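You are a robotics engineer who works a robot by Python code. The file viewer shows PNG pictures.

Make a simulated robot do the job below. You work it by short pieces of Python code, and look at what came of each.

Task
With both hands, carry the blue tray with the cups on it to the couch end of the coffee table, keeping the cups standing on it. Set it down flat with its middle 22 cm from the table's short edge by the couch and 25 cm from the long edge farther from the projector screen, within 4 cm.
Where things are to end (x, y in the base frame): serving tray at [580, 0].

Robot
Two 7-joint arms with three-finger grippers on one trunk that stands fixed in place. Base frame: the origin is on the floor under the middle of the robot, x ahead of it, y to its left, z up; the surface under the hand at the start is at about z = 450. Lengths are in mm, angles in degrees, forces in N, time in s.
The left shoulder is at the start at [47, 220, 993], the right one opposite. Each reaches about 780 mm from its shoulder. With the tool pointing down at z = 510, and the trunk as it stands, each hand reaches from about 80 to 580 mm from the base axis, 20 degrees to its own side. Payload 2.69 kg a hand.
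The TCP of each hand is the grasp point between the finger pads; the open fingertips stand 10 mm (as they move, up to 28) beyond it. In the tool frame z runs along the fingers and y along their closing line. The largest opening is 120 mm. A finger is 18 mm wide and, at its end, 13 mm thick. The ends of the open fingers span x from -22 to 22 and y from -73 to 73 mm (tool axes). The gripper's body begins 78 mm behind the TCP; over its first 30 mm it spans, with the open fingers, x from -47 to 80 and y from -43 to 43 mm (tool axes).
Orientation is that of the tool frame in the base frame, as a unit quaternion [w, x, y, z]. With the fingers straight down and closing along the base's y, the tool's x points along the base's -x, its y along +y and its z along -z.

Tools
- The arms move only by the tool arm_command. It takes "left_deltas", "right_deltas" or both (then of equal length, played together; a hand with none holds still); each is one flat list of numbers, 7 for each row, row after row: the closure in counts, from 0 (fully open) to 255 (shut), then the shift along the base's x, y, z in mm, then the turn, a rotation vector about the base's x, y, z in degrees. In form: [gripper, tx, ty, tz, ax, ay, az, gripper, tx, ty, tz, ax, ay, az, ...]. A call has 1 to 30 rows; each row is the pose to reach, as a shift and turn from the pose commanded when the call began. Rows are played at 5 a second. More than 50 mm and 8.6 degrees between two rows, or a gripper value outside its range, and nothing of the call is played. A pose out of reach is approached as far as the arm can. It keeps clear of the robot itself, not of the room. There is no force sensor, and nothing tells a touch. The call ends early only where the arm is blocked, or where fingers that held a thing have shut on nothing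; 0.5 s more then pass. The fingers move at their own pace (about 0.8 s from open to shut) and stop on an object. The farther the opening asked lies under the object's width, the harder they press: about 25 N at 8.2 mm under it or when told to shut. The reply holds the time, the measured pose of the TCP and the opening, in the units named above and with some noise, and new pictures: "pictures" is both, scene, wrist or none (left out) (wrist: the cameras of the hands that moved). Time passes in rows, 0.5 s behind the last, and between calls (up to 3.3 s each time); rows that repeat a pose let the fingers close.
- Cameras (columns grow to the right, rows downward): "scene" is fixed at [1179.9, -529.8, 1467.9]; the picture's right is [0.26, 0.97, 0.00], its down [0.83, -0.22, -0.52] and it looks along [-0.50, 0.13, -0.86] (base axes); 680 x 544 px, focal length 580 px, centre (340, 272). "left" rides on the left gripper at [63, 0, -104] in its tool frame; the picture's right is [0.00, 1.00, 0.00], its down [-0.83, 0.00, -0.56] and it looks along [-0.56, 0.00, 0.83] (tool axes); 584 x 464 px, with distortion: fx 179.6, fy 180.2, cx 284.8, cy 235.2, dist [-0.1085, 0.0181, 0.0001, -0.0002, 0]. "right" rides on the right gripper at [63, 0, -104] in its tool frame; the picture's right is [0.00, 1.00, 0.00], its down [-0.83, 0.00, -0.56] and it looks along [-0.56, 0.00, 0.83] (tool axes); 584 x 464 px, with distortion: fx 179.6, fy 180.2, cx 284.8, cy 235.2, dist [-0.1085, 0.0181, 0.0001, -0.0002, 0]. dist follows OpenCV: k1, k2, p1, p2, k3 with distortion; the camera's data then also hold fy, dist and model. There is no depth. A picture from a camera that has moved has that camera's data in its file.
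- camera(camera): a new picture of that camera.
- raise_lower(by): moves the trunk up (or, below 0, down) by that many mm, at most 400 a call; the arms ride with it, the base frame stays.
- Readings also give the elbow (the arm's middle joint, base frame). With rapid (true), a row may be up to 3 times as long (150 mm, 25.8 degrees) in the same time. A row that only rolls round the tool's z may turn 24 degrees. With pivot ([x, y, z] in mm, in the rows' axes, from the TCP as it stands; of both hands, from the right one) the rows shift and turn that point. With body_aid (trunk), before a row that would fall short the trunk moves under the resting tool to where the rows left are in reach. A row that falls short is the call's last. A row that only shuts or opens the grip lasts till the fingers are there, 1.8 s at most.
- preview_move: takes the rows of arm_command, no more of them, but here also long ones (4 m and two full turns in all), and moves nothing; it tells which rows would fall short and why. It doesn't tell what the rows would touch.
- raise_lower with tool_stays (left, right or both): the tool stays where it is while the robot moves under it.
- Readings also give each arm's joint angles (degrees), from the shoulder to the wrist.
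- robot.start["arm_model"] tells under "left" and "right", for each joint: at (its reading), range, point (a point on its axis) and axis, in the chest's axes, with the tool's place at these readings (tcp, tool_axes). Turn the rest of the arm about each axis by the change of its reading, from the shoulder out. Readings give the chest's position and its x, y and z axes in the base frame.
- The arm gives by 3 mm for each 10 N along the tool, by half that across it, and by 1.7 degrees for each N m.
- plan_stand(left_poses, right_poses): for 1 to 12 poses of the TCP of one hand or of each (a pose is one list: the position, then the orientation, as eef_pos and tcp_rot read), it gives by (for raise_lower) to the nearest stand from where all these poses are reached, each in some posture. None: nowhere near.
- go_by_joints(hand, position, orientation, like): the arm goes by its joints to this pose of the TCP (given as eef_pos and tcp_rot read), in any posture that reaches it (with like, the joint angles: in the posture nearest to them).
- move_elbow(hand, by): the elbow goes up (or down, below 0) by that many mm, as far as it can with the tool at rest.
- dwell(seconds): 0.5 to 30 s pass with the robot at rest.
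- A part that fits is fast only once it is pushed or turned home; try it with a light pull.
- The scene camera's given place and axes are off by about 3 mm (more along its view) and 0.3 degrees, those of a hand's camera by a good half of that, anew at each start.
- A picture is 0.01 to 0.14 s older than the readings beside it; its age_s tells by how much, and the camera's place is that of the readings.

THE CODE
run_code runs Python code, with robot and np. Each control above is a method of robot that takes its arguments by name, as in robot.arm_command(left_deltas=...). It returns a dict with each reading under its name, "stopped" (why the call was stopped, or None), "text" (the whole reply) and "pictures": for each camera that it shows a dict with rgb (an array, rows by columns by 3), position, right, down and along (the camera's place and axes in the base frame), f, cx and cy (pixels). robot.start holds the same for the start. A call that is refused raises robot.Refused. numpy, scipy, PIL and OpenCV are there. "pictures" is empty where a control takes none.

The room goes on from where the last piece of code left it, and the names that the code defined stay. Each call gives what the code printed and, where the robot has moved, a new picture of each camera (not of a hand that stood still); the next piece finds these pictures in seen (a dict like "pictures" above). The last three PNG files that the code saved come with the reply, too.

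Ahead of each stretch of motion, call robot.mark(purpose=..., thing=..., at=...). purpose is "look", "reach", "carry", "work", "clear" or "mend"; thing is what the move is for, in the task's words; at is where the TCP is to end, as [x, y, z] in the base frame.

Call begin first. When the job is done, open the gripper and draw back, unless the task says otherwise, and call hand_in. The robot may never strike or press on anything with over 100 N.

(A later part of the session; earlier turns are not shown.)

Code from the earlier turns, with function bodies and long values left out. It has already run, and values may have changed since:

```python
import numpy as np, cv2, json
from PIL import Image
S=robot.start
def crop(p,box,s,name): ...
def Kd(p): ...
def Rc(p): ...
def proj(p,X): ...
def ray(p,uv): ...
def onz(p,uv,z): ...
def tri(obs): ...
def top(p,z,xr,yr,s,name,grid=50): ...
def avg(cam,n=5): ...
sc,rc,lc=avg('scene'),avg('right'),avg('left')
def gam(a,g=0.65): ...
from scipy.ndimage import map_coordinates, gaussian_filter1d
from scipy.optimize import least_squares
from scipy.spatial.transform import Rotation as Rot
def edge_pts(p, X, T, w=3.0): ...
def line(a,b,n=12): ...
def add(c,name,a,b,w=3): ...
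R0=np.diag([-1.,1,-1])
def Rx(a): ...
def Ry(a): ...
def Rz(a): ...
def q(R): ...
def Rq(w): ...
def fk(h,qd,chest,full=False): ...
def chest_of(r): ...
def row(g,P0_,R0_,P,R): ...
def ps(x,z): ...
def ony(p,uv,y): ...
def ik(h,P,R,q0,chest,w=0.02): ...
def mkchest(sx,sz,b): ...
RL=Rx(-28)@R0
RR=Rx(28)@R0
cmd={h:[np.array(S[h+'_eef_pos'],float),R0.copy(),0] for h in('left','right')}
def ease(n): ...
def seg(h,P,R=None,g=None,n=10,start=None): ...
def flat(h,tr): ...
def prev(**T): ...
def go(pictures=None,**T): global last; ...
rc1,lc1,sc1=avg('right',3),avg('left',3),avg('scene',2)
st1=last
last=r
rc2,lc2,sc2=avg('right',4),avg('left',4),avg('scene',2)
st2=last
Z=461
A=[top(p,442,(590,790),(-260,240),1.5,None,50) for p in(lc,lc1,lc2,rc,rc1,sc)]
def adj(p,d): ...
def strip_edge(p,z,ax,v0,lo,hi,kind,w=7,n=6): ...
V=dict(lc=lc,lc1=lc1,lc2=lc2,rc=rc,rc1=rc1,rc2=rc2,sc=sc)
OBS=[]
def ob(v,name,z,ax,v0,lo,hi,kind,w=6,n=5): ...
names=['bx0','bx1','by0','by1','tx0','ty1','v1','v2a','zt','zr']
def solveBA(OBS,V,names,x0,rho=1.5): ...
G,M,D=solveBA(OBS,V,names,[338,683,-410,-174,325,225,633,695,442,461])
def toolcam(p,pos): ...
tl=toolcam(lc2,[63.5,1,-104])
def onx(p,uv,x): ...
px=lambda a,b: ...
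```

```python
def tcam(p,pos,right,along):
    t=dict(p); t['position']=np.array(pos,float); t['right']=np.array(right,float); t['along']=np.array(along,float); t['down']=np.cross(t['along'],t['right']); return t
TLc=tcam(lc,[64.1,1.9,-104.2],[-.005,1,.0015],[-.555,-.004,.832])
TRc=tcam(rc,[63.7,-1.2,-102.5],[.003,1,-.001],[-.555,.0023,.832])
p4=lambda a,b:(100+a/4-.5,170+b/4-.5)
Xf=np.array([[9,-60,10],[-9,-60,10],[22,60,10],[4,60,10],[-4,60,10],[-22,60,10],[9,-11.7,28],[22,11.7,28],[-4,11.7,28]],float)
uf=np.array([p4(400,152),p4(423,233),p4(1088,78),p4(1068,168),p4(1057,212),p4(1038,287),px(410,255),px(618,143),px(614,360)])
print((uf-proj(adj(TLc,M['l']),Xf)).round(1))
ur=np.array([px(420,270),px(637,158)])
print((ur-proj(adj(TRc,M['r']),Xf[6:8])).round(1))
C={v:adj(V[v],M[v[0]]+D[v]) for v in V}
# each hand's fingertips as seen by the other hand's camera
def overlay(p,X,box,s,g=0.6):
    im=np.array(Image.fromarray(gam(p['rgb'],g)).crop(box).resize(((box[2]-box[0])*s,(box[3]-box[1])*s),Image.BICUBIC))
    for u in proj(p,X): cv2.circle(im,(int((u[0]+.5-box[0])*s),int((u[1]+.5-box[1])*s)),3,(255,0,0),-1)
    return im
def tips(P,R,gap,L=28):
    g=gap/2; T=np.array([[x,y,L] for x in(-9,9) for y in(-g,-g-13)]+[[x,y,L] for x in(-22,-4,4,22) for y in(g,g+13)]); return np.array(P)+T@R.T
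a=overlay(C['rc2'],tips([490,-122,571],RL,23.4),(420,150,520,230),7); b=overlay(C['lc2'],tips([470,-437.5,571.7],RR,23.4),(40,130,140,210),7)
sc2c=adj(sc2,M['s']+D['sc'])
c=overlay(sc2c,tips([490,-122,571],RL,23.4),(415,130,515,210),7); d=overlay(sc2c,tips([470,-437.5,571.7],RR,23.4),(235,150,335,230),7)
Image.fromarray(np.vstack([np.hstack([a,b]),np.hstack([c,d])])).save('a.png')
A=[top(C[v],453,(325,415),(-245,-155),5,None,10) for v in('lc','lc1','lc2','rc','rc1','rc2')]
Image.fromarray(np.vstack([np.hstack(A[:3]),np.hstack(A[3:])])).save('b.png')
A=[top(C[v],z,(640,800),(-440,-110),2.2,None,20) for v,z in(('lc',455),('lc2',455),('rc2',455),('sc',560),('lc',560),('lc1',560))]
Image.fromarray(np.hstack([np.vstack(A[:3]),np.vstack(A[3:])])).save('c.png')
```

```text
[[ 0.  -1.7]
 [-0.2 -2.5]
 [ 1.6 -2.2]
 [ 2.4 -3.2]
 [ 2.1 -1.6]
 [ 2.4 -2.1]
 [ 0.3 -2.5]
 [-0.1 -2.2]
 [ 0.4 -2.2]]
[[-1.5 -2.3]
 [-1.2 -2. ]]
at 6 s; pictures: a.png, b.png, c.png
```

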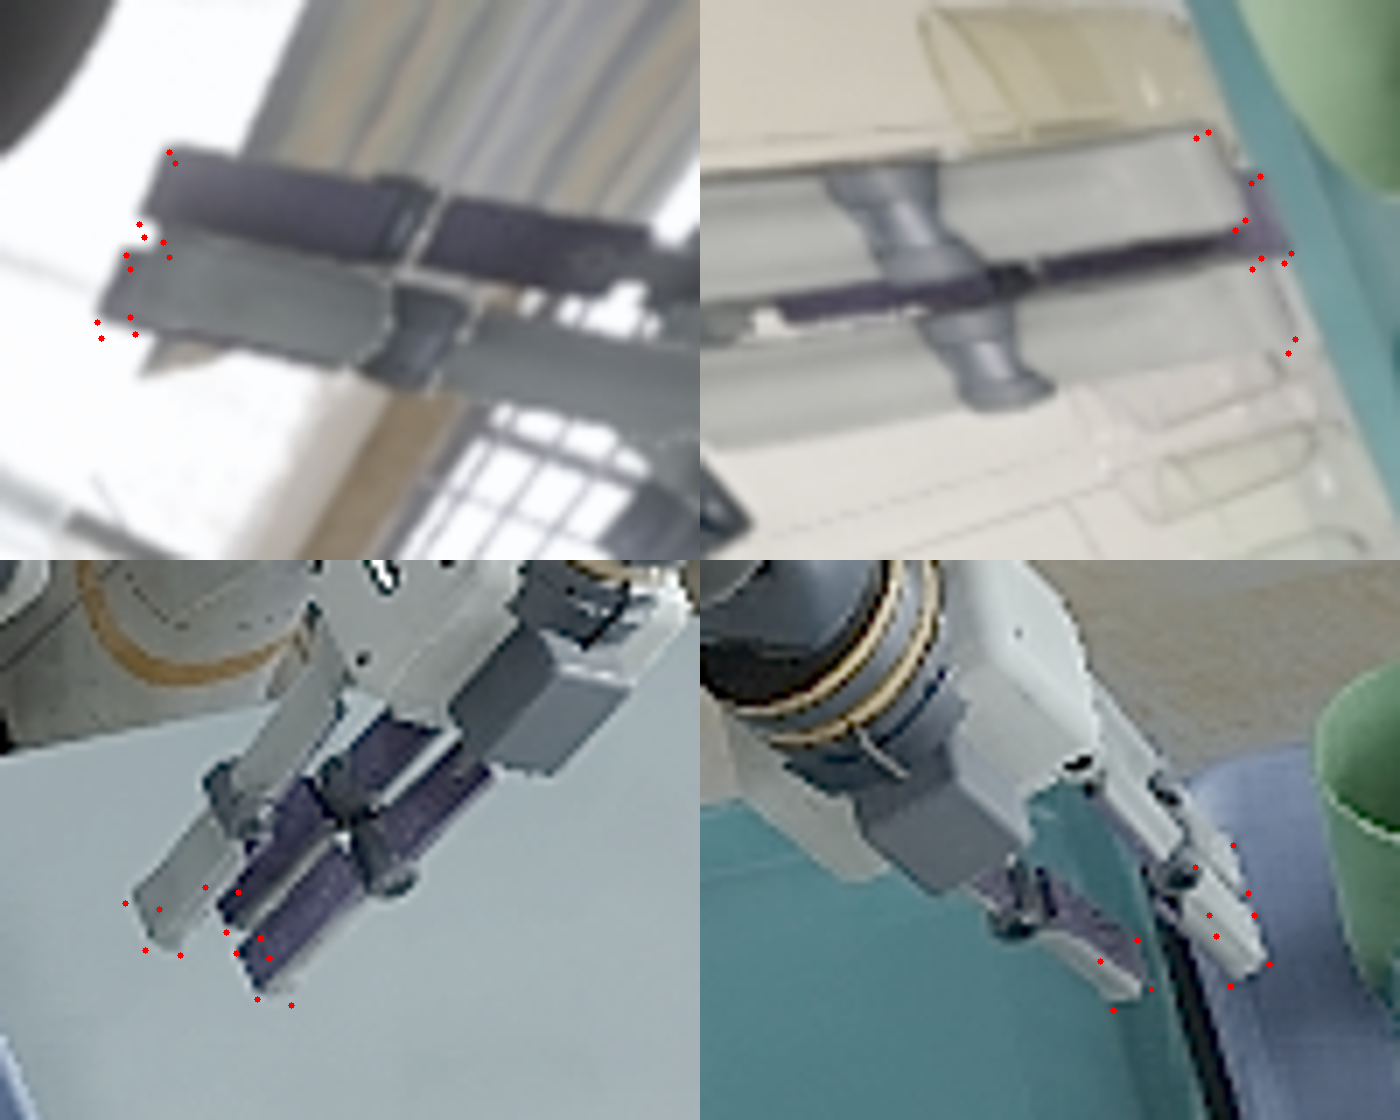

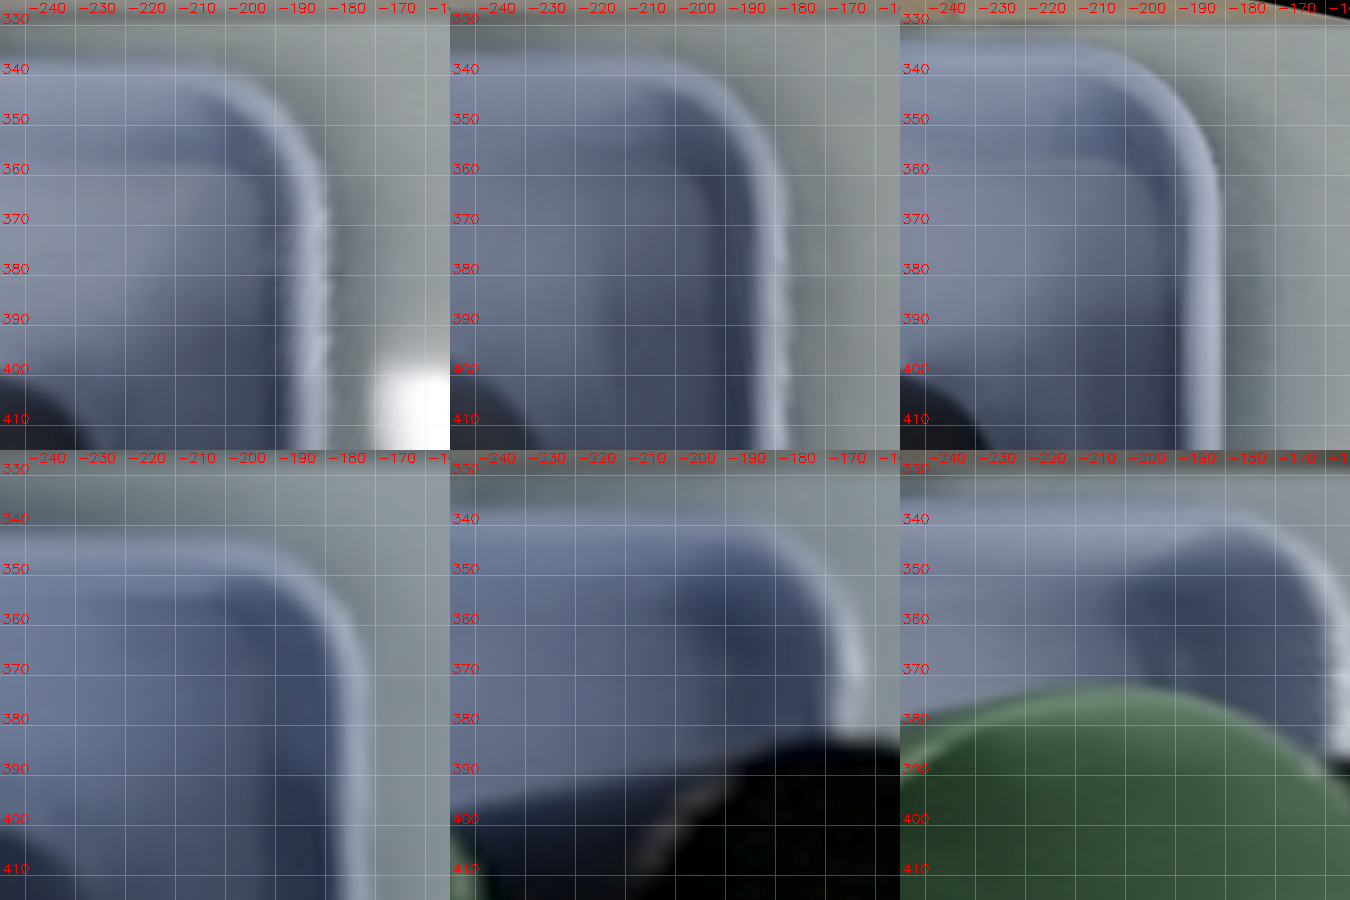

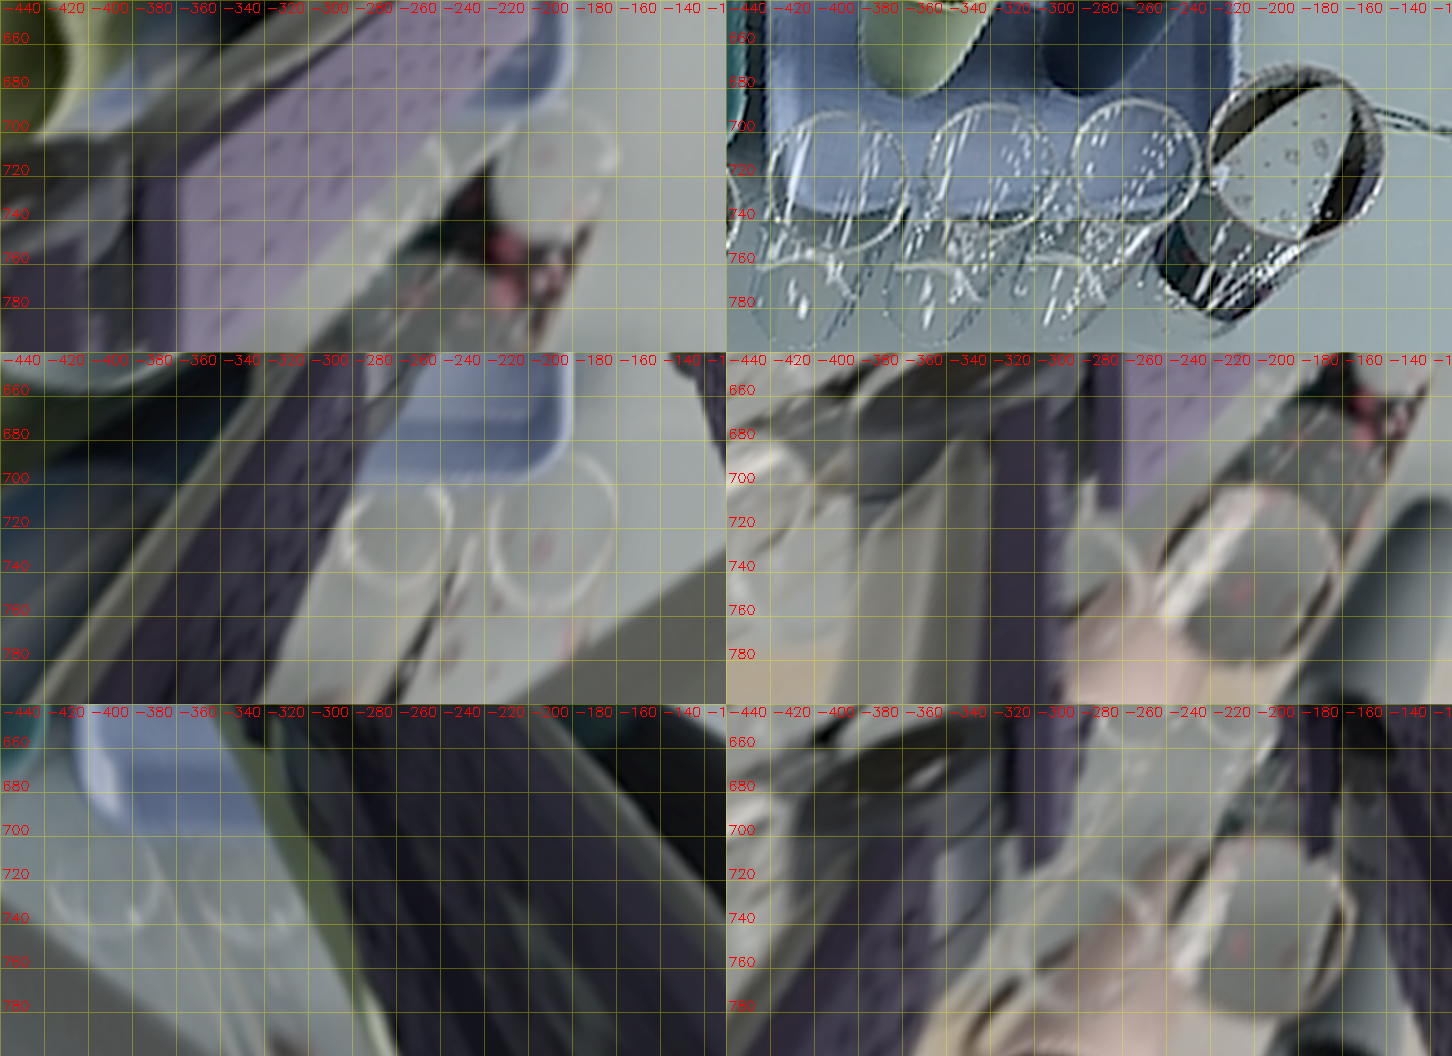

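```python
TH=36; RL=Rx(-TH)@R0; RR=Rx(TH)@R0
aL,aR=RL[:,2],RR[:,2]
GL=np.array([510,-166.3,482.6]); GR=np.array([500,-292.4+27-126.1,482.6])
TL=seg('left',GL-22*aL,RL,220,8); TR=seg('right',GR-48*aR,RR,220,8)
r=prev(left=TL,right=TR)
if 'short' not in r['text']:
    robot.mark(purpose='reach',thing='blue tray',at=GL.tolist())
    go(left=TL,right=TR)
```

```text
preview: every row is in reach
clock: 8.0
left_eef_pos: [509.4, -153.9, 501.5]
left_tcp_rot: [-0.001, -0.001, 0.951, -0.309]
left_finger_gap: 15.5
left_joint angles: [135.8, -10.9, 40.3, 61.1, -7.4, -28.9, 19.8]
left_elbow: [364.4, 147.9, 829.9]
right_eef_pos: [500.4, -419.5, 519.3]
right_tcp_rot: [0.003, -0.001, 0.951, 0.309]
right_finger_gap: 15.8
right_joint angles: [138.0, 42.0, 5.6, 41.6, 15.8, -79.6, -44.6]
right_elbow: [301.9, -412.9, 822.0]
left joints allow a turn about the tool's z of: [220.0, -100.0]
right joints allow a turn about the tool's z of: [230.0, -140.0]
trunk travel left (down, up): [-182.0, 256.0]
chest position: [66.0, -0.3, 825.8]
chest axes: [[0.7855, 0.0, -0.6188], [0.0, 1.0, 0.0], [0.6188, 0.0, 0.7855]]
stopped None {'left': array([ 510. , -153.4,  500.4]), 'right': array([ 500. , -419.7,  521.4])}
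at 8 s; pictures: scene, right, left
```

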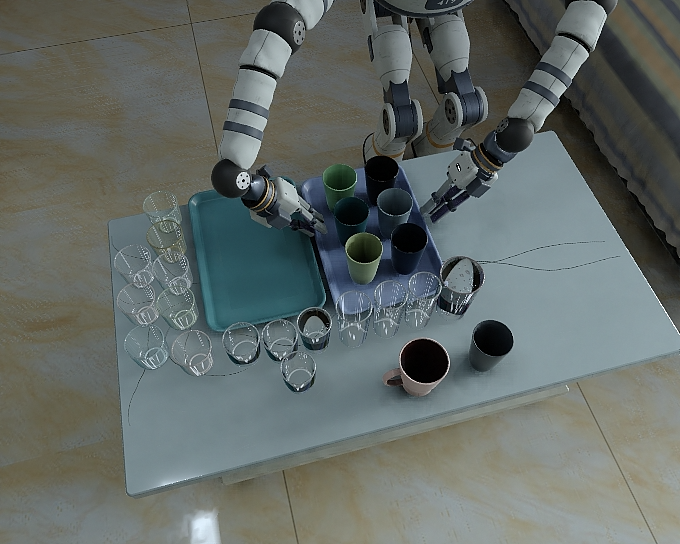

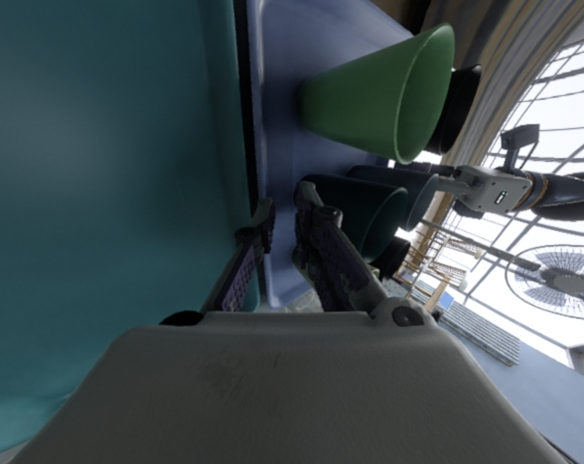

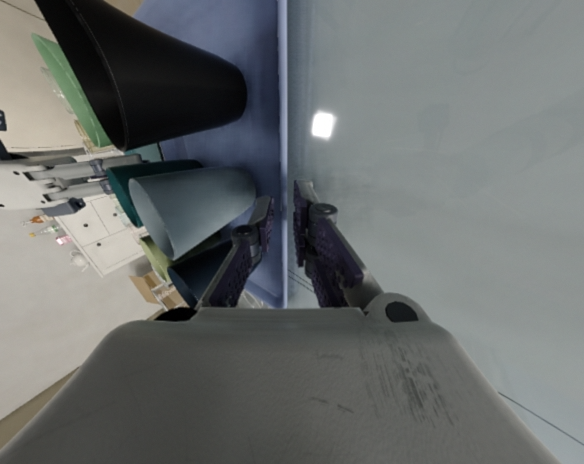

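```python
rc3,lc3,sc3=avg('right',4),avg('left',4),avg('scene',2); st3=last
l3=adj(lc3,M['l']); r3=adj(rc3,M['r']); s3=adj(sc3,M['s']+D['sc'])
rim=lambda y,z=466.5:np.array([[x,y,z] for x in range(380,650,15)],float)
Image.fromarray(overlay(l3,np.r_[rim(-174),rim(-181,467.3)],(230,110,340,310),6)).save('a.png')
Image.fromarray(overlay(r3,np.r_[rim(-411),rim(-404,467.3)],(210,0,340,310),4)).save('b.png')
Image.fromarray(overlay(s3,np.r_[rim(-174),tips(cmd['left'][0],RL,15.5)],(390,170,480,250),10)).save('c.png')
print(lc3['rgb'][205:215,266:300].mean((0,2)).round(0))
for h in('left','right'): print(fk(h,last[h+'_joint angles'],chest_of(last))[0].round(1), cmd[h][0].round(1))
print(lc3['position']-RL@TLc['position'], rc3['position']-RR@TRc['position'])
```

```text
[52. 40. 29. 31. 37. 37. 36. 40. 41. 40. 39. 39. 38. 38. 44. 50. 46. 52.
 59. 65. 72. 83. 79. 78. 78. 78. 79. 67. 53. 37. 34. 40. 42. 39.]
[ 509.9 -152.7  499.8] [ 510.  -153.4  500.4]
[ 499.9 -419.4  519.6] [ 500.  -419.7  521.4]
[ 511.         -152.18435558  500.51722117] [ 499.3        -419.98119125  519.38110038]
at 8 s; pictures: a.png, b.png, c.png
```

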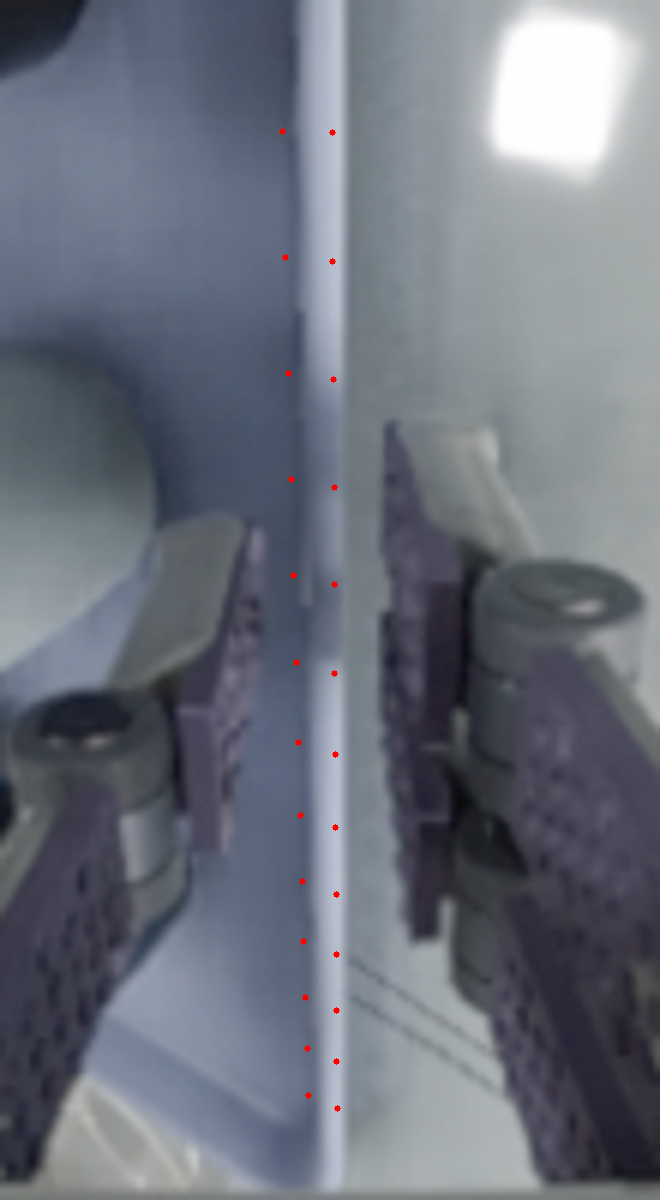

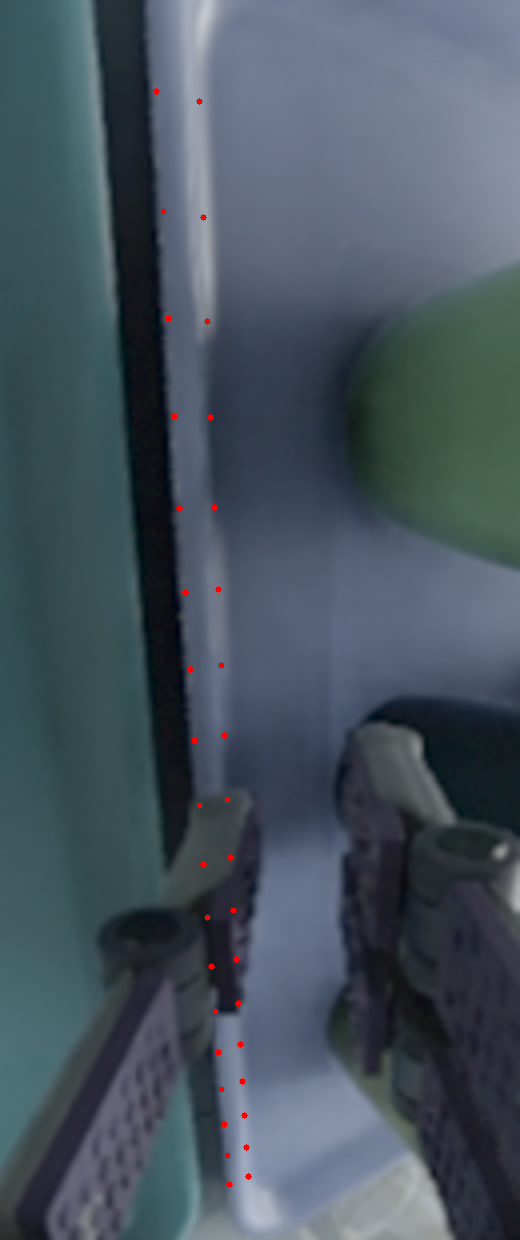

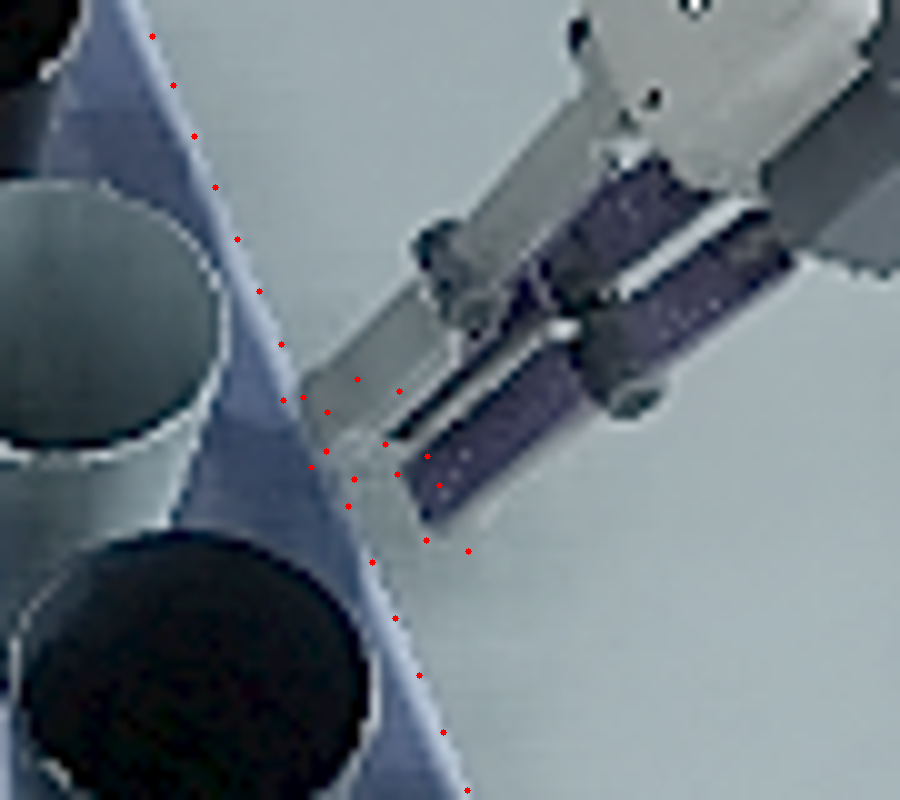

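```python
uL=RL[:,1]; uR=-RR[:,1]   # outward closing directions
TL=seg('left',GL-1.5*uL,RL,220,4)+[[GL+0.5*aL-0.3*uL,RL,255]]*3
robot.mark(purpose='reach',thing='blue tray',at=GL.tolist())
r=go(left=TL)
```

```text
clock: 9.5
left_eef_pos: [509.9, -166.1, 482.2]
left_tcp_rot: [0.001, 0.002, 0.95, -0.312]
left_finger_gap: 6.1
left_joint angles: [131.8, -13.7, 39.8, 55.6, -7.6, -29.3, 19.3]
left_elbow: [361.2, 135.0, 808.3]
right_eef_pos: [500.3, -419.6, 519.3]
right_tcp_rot: [0.002, -0.001, 0.951, 0.308]
right_finger_gap: 15.8
right_joint angles: [138.0, 42.0, 5.6, 41.6, 15.8, -79.6, -44.6]
right_elbow: [301.9, -412.9, 822.0]
left joints allow a turn about the tool's z of: [220.0, -70.0]
trunk travel left (down, up): [-182.0, 256.0]
chest position: [66.0, -0.3, 825.8]
chest axes: [[0.7855, 0.0, -0.6188], [0.0, 1.0, -0.0001], [0.6188, 0.0, 0.7855]]
stopped None {'left': array([ 510. , -166.8,  482.4]), 'right': array([ 500. , -419.7,  521.4])}
at 10 s; pictures: scene, left
```

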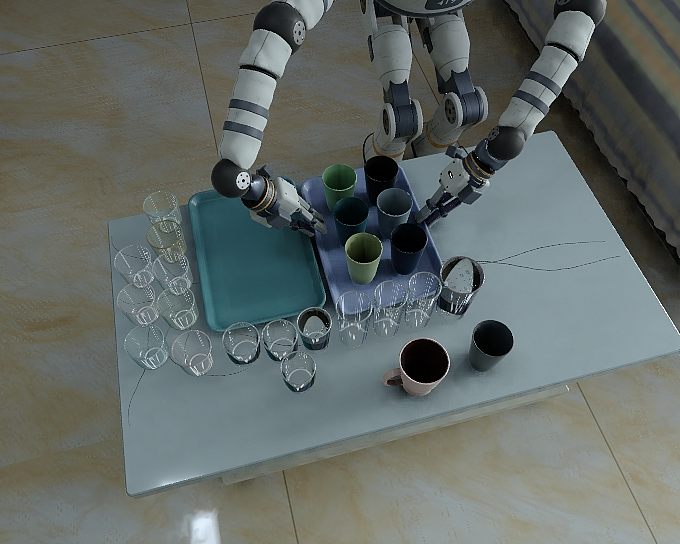

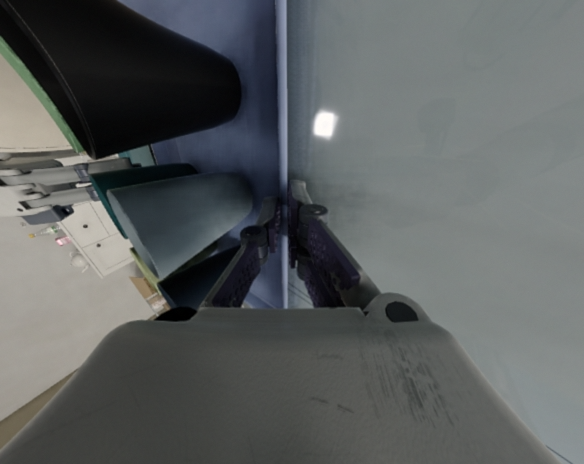

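```python
rc4,lc4,sc4=avg('right',3),avg('left',3),avg('scene',2); st4=last
crop(gam(lc4['rgb'],0.55),(230,150,340,290),8,'a.png')
a=overlay(s3,np.zeros((1,3)),(390,170,480,250),8); b=overlay(adj(sc4,M['s']),np.zeros((1,3)),(390,170,480,250),8)
Image.fromarray(np.hstack([a,b])).save('b.png')
Image.fromarray(np.hstack([np.clip(128+3*(rc4['rgb'].astype(int)-rc3['rgb']),0,255).astype(np.uint8),np.clip(128+3*(sc4['rgb'].astype(int)-sc3['rgb']),0,255).astype(np.uint8)[:464]])).save('c.png')
```

```text
at 10 s; pictures: a.png, b.png, c.png
```

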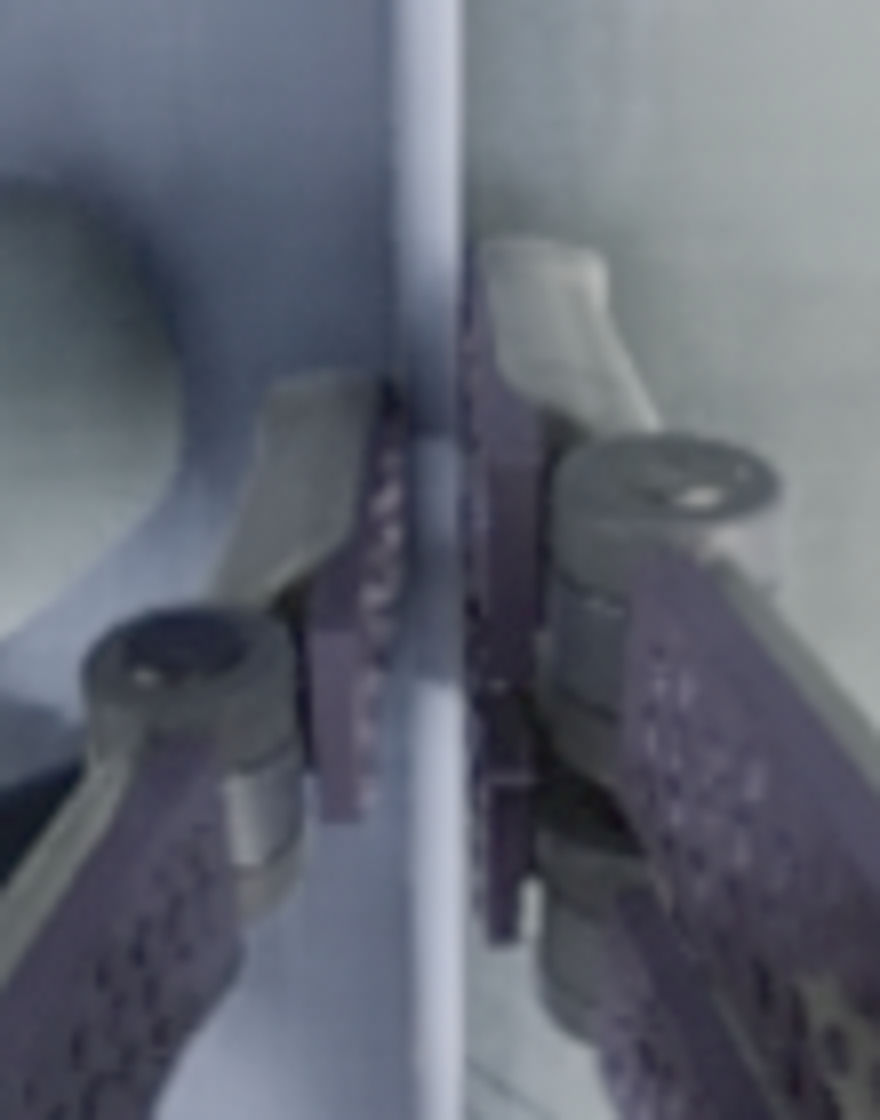

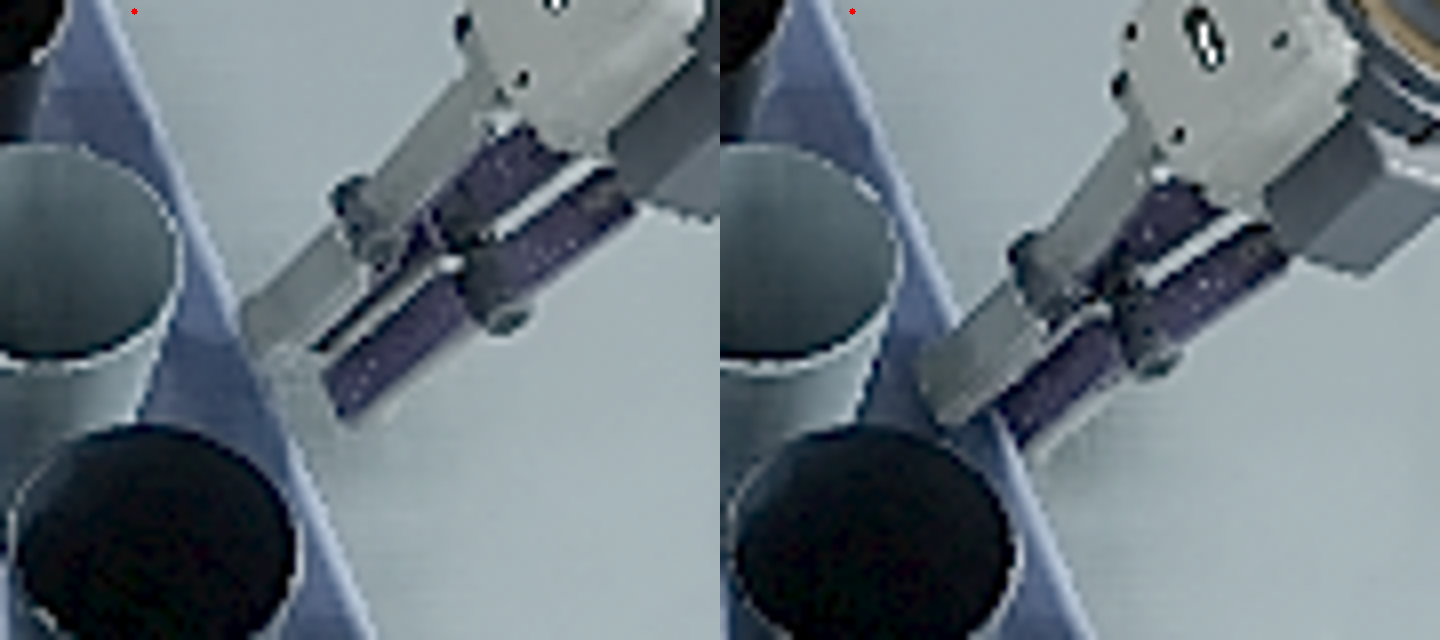

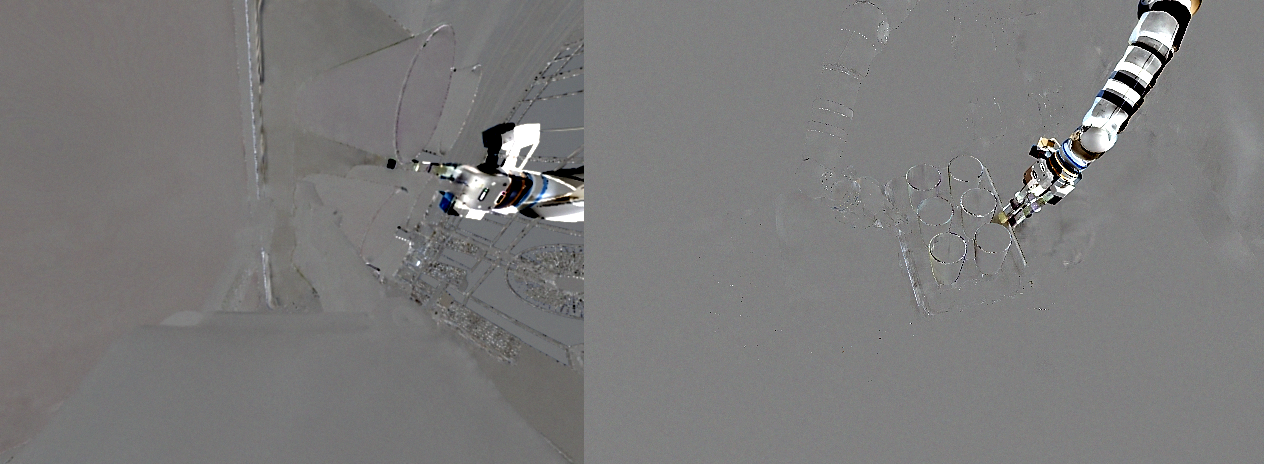

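```python
cmd['right'][0]=np.array([500,-419.6,519.5])
GL2=cmd['left'][0]+np.array([-10,27,0.5]); GR=np.array([500,-392.0,482.3])
n=8
TL=seg('left',GL2,RL,255,n)
TR=seg('right',GR-22*aR,RR,220,n)
r=prev(left=TL,right=TR)
if 'short' not in r['text']:
    robot.mark(purpose='work',thing='blue tray',at=GL2.tolist())
    go(left=TL,right=TR)
    rc5,lc5,sc5=avg('right',3),avg('left',3),avg('scene',2); st5=last
    crop(gam(rc5['rgb'],0.5),(210,100,350,310),6,'a.png')
    crop(gam(lc5['rgb'],0.55),(230,150,340,290),8,'b.png')
```

```text
preview: every row is in reach
clock: 11.5
left_eef_pos: [500.5, -139.4, 481.4]
left_tcp_rot: [0.002, -0.001, 0.949, -0.314]
left_finger_gap: 6.1
left_joint angles: [134.7, -8.1, 40.2, 66.2, -7.8, -24.1, 17.5]
left_elbow: [367.4, 161.9, 825.9]
right_eef_pos: [501.6, -405.1, 500.6]
right_tcp_rot: [0.002, -0.001, 0.951, 0.31]
right_finger_gap: 15.8
right_joint angles: [136.7, 41.0, 6.5, 44.4, 16.4, -75.7, -45.1]
right_elbow: [303.8, -406.9, 819.7]
left joints allow a turn about the tool's z of: [220.0, -120.0]
right joints allow a turn about the tool's z of: [230.0, -140.0]
trunk travel left (down, up): [-182.0, 256.0]
chest position: [66.0, -0.3, 825.8]
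chest axes: [[0.7855, 0.0, -0.6188], [0.0, 1.0, 0.0], [0.6188, 0.0, 0.7855]]
stopped None {'left': array([ 500. , -139.8,  482.9]), 'right': array([ 500. , -404.9,  500.1])}
at 12 s; pictures: scene, right, left, a.png, b.png
```

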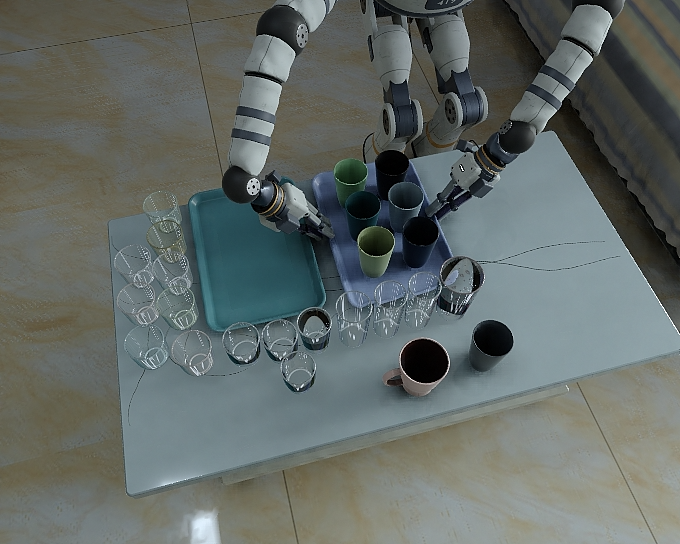

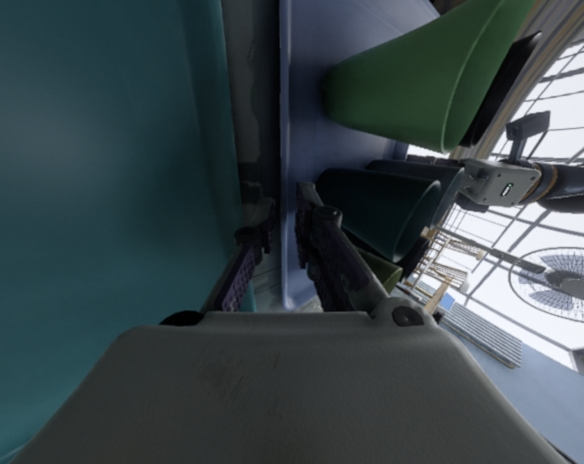

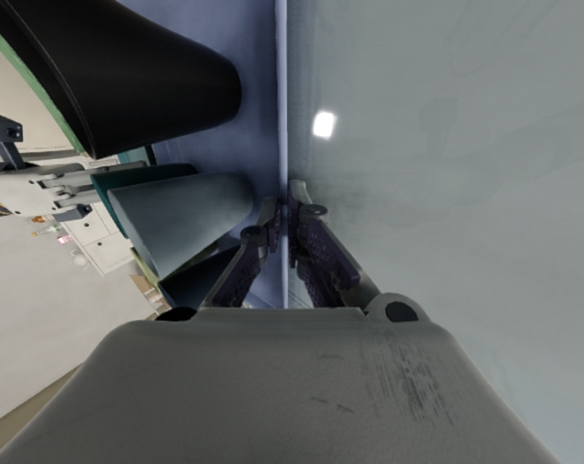

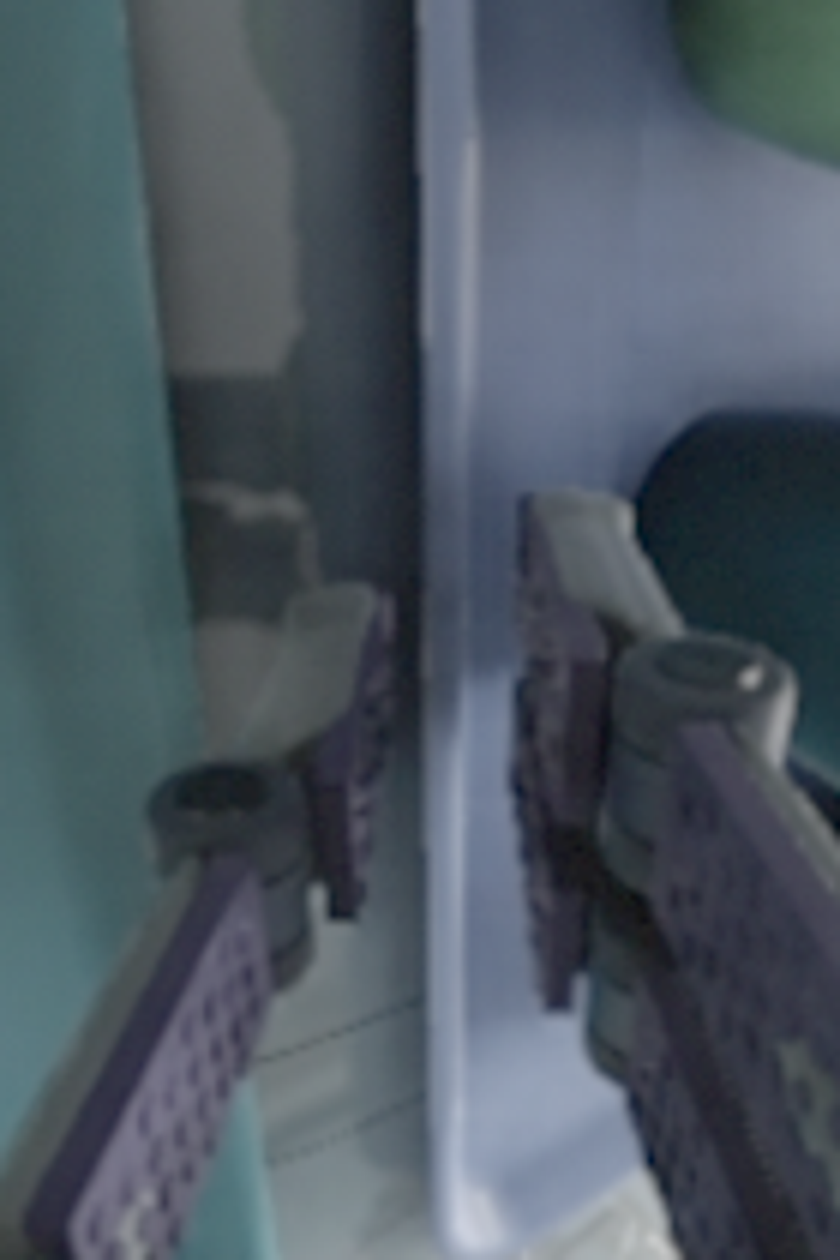

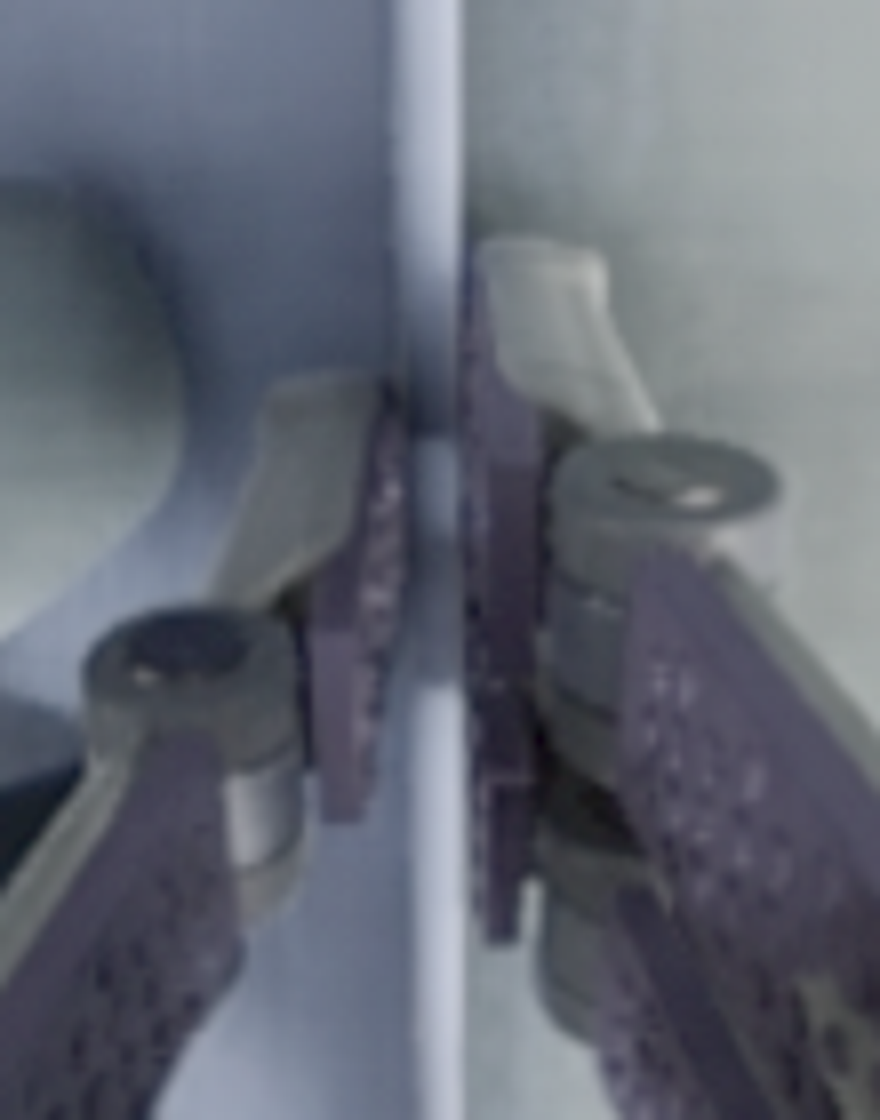

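```python
TR=seg('right',GR,RR,220,4)+[[GR+0.5*aR+1.0*uR,RR,255]]*3
robot.mark(purpose='reach',thing='blue tray',at=GR.tolist())
r=go(right=TR)
rc6,lc6,sc6=avg('right',3),avg('left',3),avg('scene',2); st6=last
crop(gam(rc6['rgb'],0.5),(220,130,350,300),7,'a.png')
```

```text
clock: 13.0
left_eef_pos: [500.6, -139.2, 481.4]
left_tcp_rot: [0.002, -0.001, 0.95, -0.313]
left_finger_gap: 6.1
left_joint angles: [134.8, -8.2, 40.2, 66.1, -7.8, -24.2, 17.5]
left_elbow: [367.4, 161.9, 825.9]
right_eef_pos: [501.2, -391.5, 482.1]
right_tcp_rot: [0.002, 0.0, 0.951, 0.31]
right_finger_gap: 6.0
right_joint angles: [134.9, 40.2, 7.6, 46.0, 17.2, -72.7, -45.7]
right_elbow: [310.4, -405.0, 811.1]
right joints allow a turn about the tool's z of: [230.0, -140.0]
trunk travel left (down, up): [-182.0, 256.0]
chest position: [66.0, -0.3, 825.8]
chest axes: [[0.7855, 0.0, -0.6188], [0.0, 1.0, 0.0], [0.6188, 0.0, 0.7855]]
stopped None {'left': array([ 500. , -139.8,  482.9]), 'right': array([ 500. , -392.5,  481.3])}
at 13 s; pictures: scene, right, a.png
```

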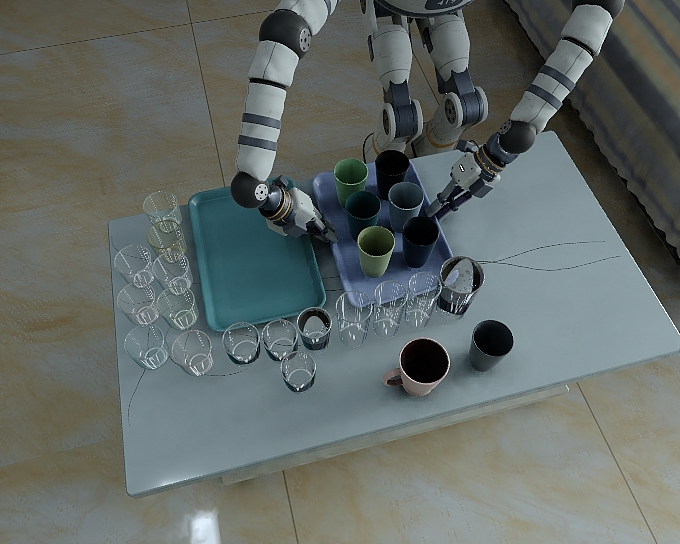

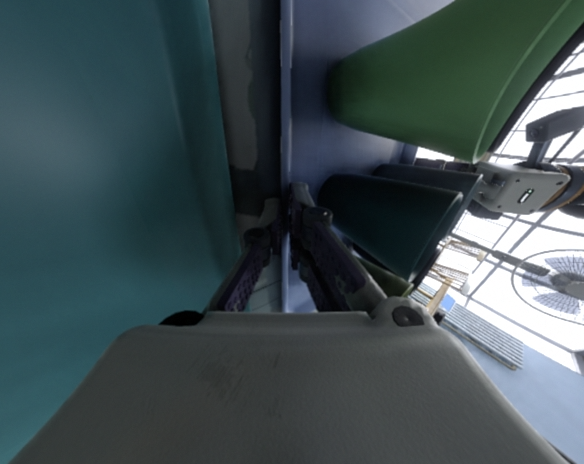

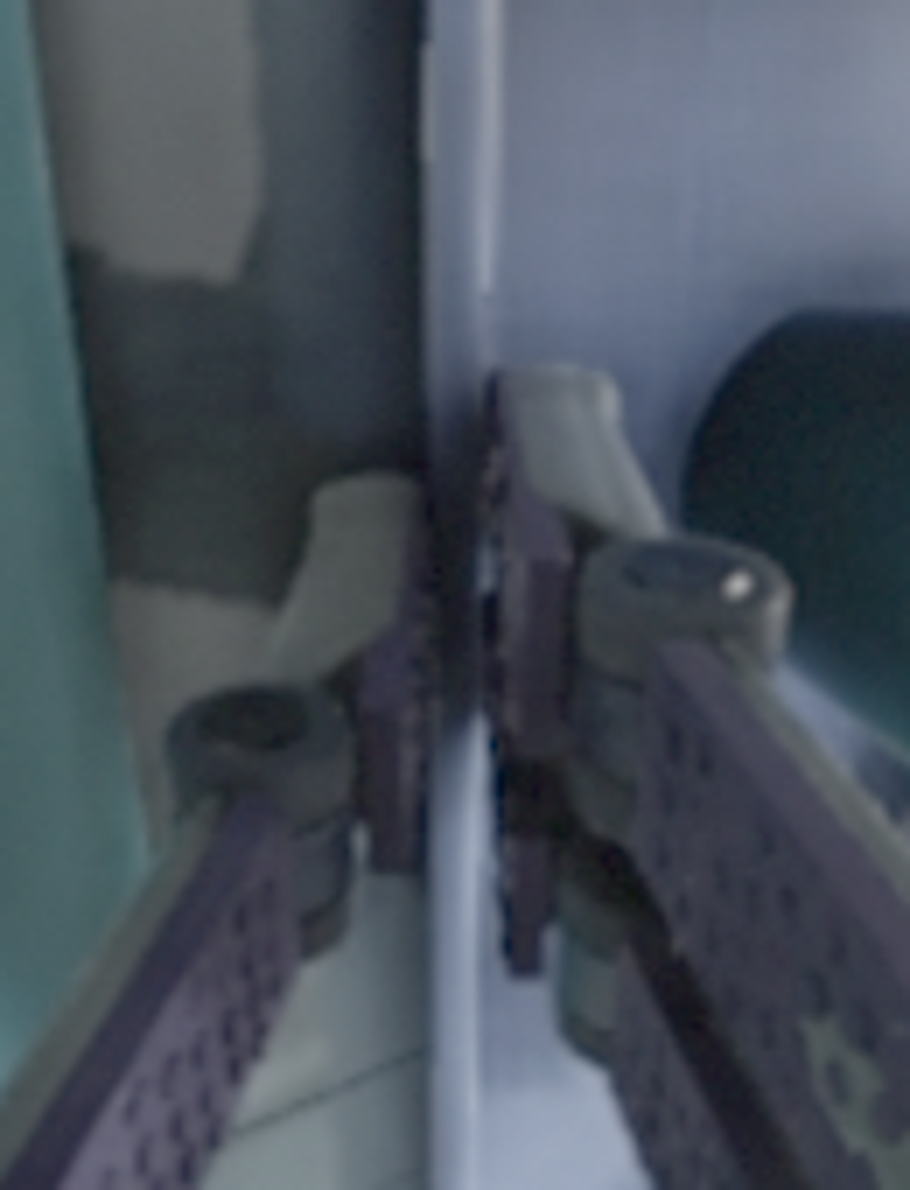

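```python
B={h:cmd[h][0].copy() for h in cmd}
d=np.array([-3,2,25.])
TL=seg('left',B['left']+d,n=7); TR=seg('right',B['right']+d,n=7)
robot.mark(purpose='carry',thing='blue tray',at=[580,-126.5,482])
r=go(left=TL,right=TR)
rc7,lc7,sc7=avg('right',2),avg('left',2),avg('scene',1); st7=last
def dif(a,b): return np.clip(128+3*(a['rgb'].astype(int)-b['rgb']),0,255).astype(np.uint8)
Image.fromarray(np.hstack([dif(rc7,rc6),dif(lc7,lc6)])).save('a.png')
crop(gam(sc7['rgb'],0.8),(270,120,520,360),4,'b.png')
```

```text
clock: 14.9
left_eef_pos: [497.6, -133.7, 506.9]
left_tcp_rot: [0.001, 0.0, 0.951, -0.309]
left_finger_gap: 5.4
left_joint angles: [139.8, -7.2, 40.1, 70.8, -7.1, -24.4, 19.3]
left_elbow: [365.5, 164.3, 848.1]
right_eef_pos: [496.6, -394.0, 505.6]
right_tcp_rot: [0.002, 0.002, 0.953, 0.304]
right_finger_gap: 6.0
right_joint angles: [141.9, 41.2, 4.8, 52.0, 15.0, -71.2, -44.5]
right_elbow: [301.8, -409.9, 838.9]
left joints allow a turn about the tool's z of: [230.0, -140.0]
right joints allow a turn about the tool's z of: [230.0, -140.0]
trunk travel left (down, up): [-182.0, 256.0]
chest position: [66.3, -0.4, 825.8]
chest axes: [[0.7853, 0.0001, -0.6191], [0.0, 1.0, 0.0001], [0.6191, -0.0001, 0.7853]]
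stopped None {'left': array([ 497. , -137.8,  507.9]), 'right': array([ 497. , -390.5,  506.3])}
at 15 s; pictures: scene, right, left, a.png, b.png
```

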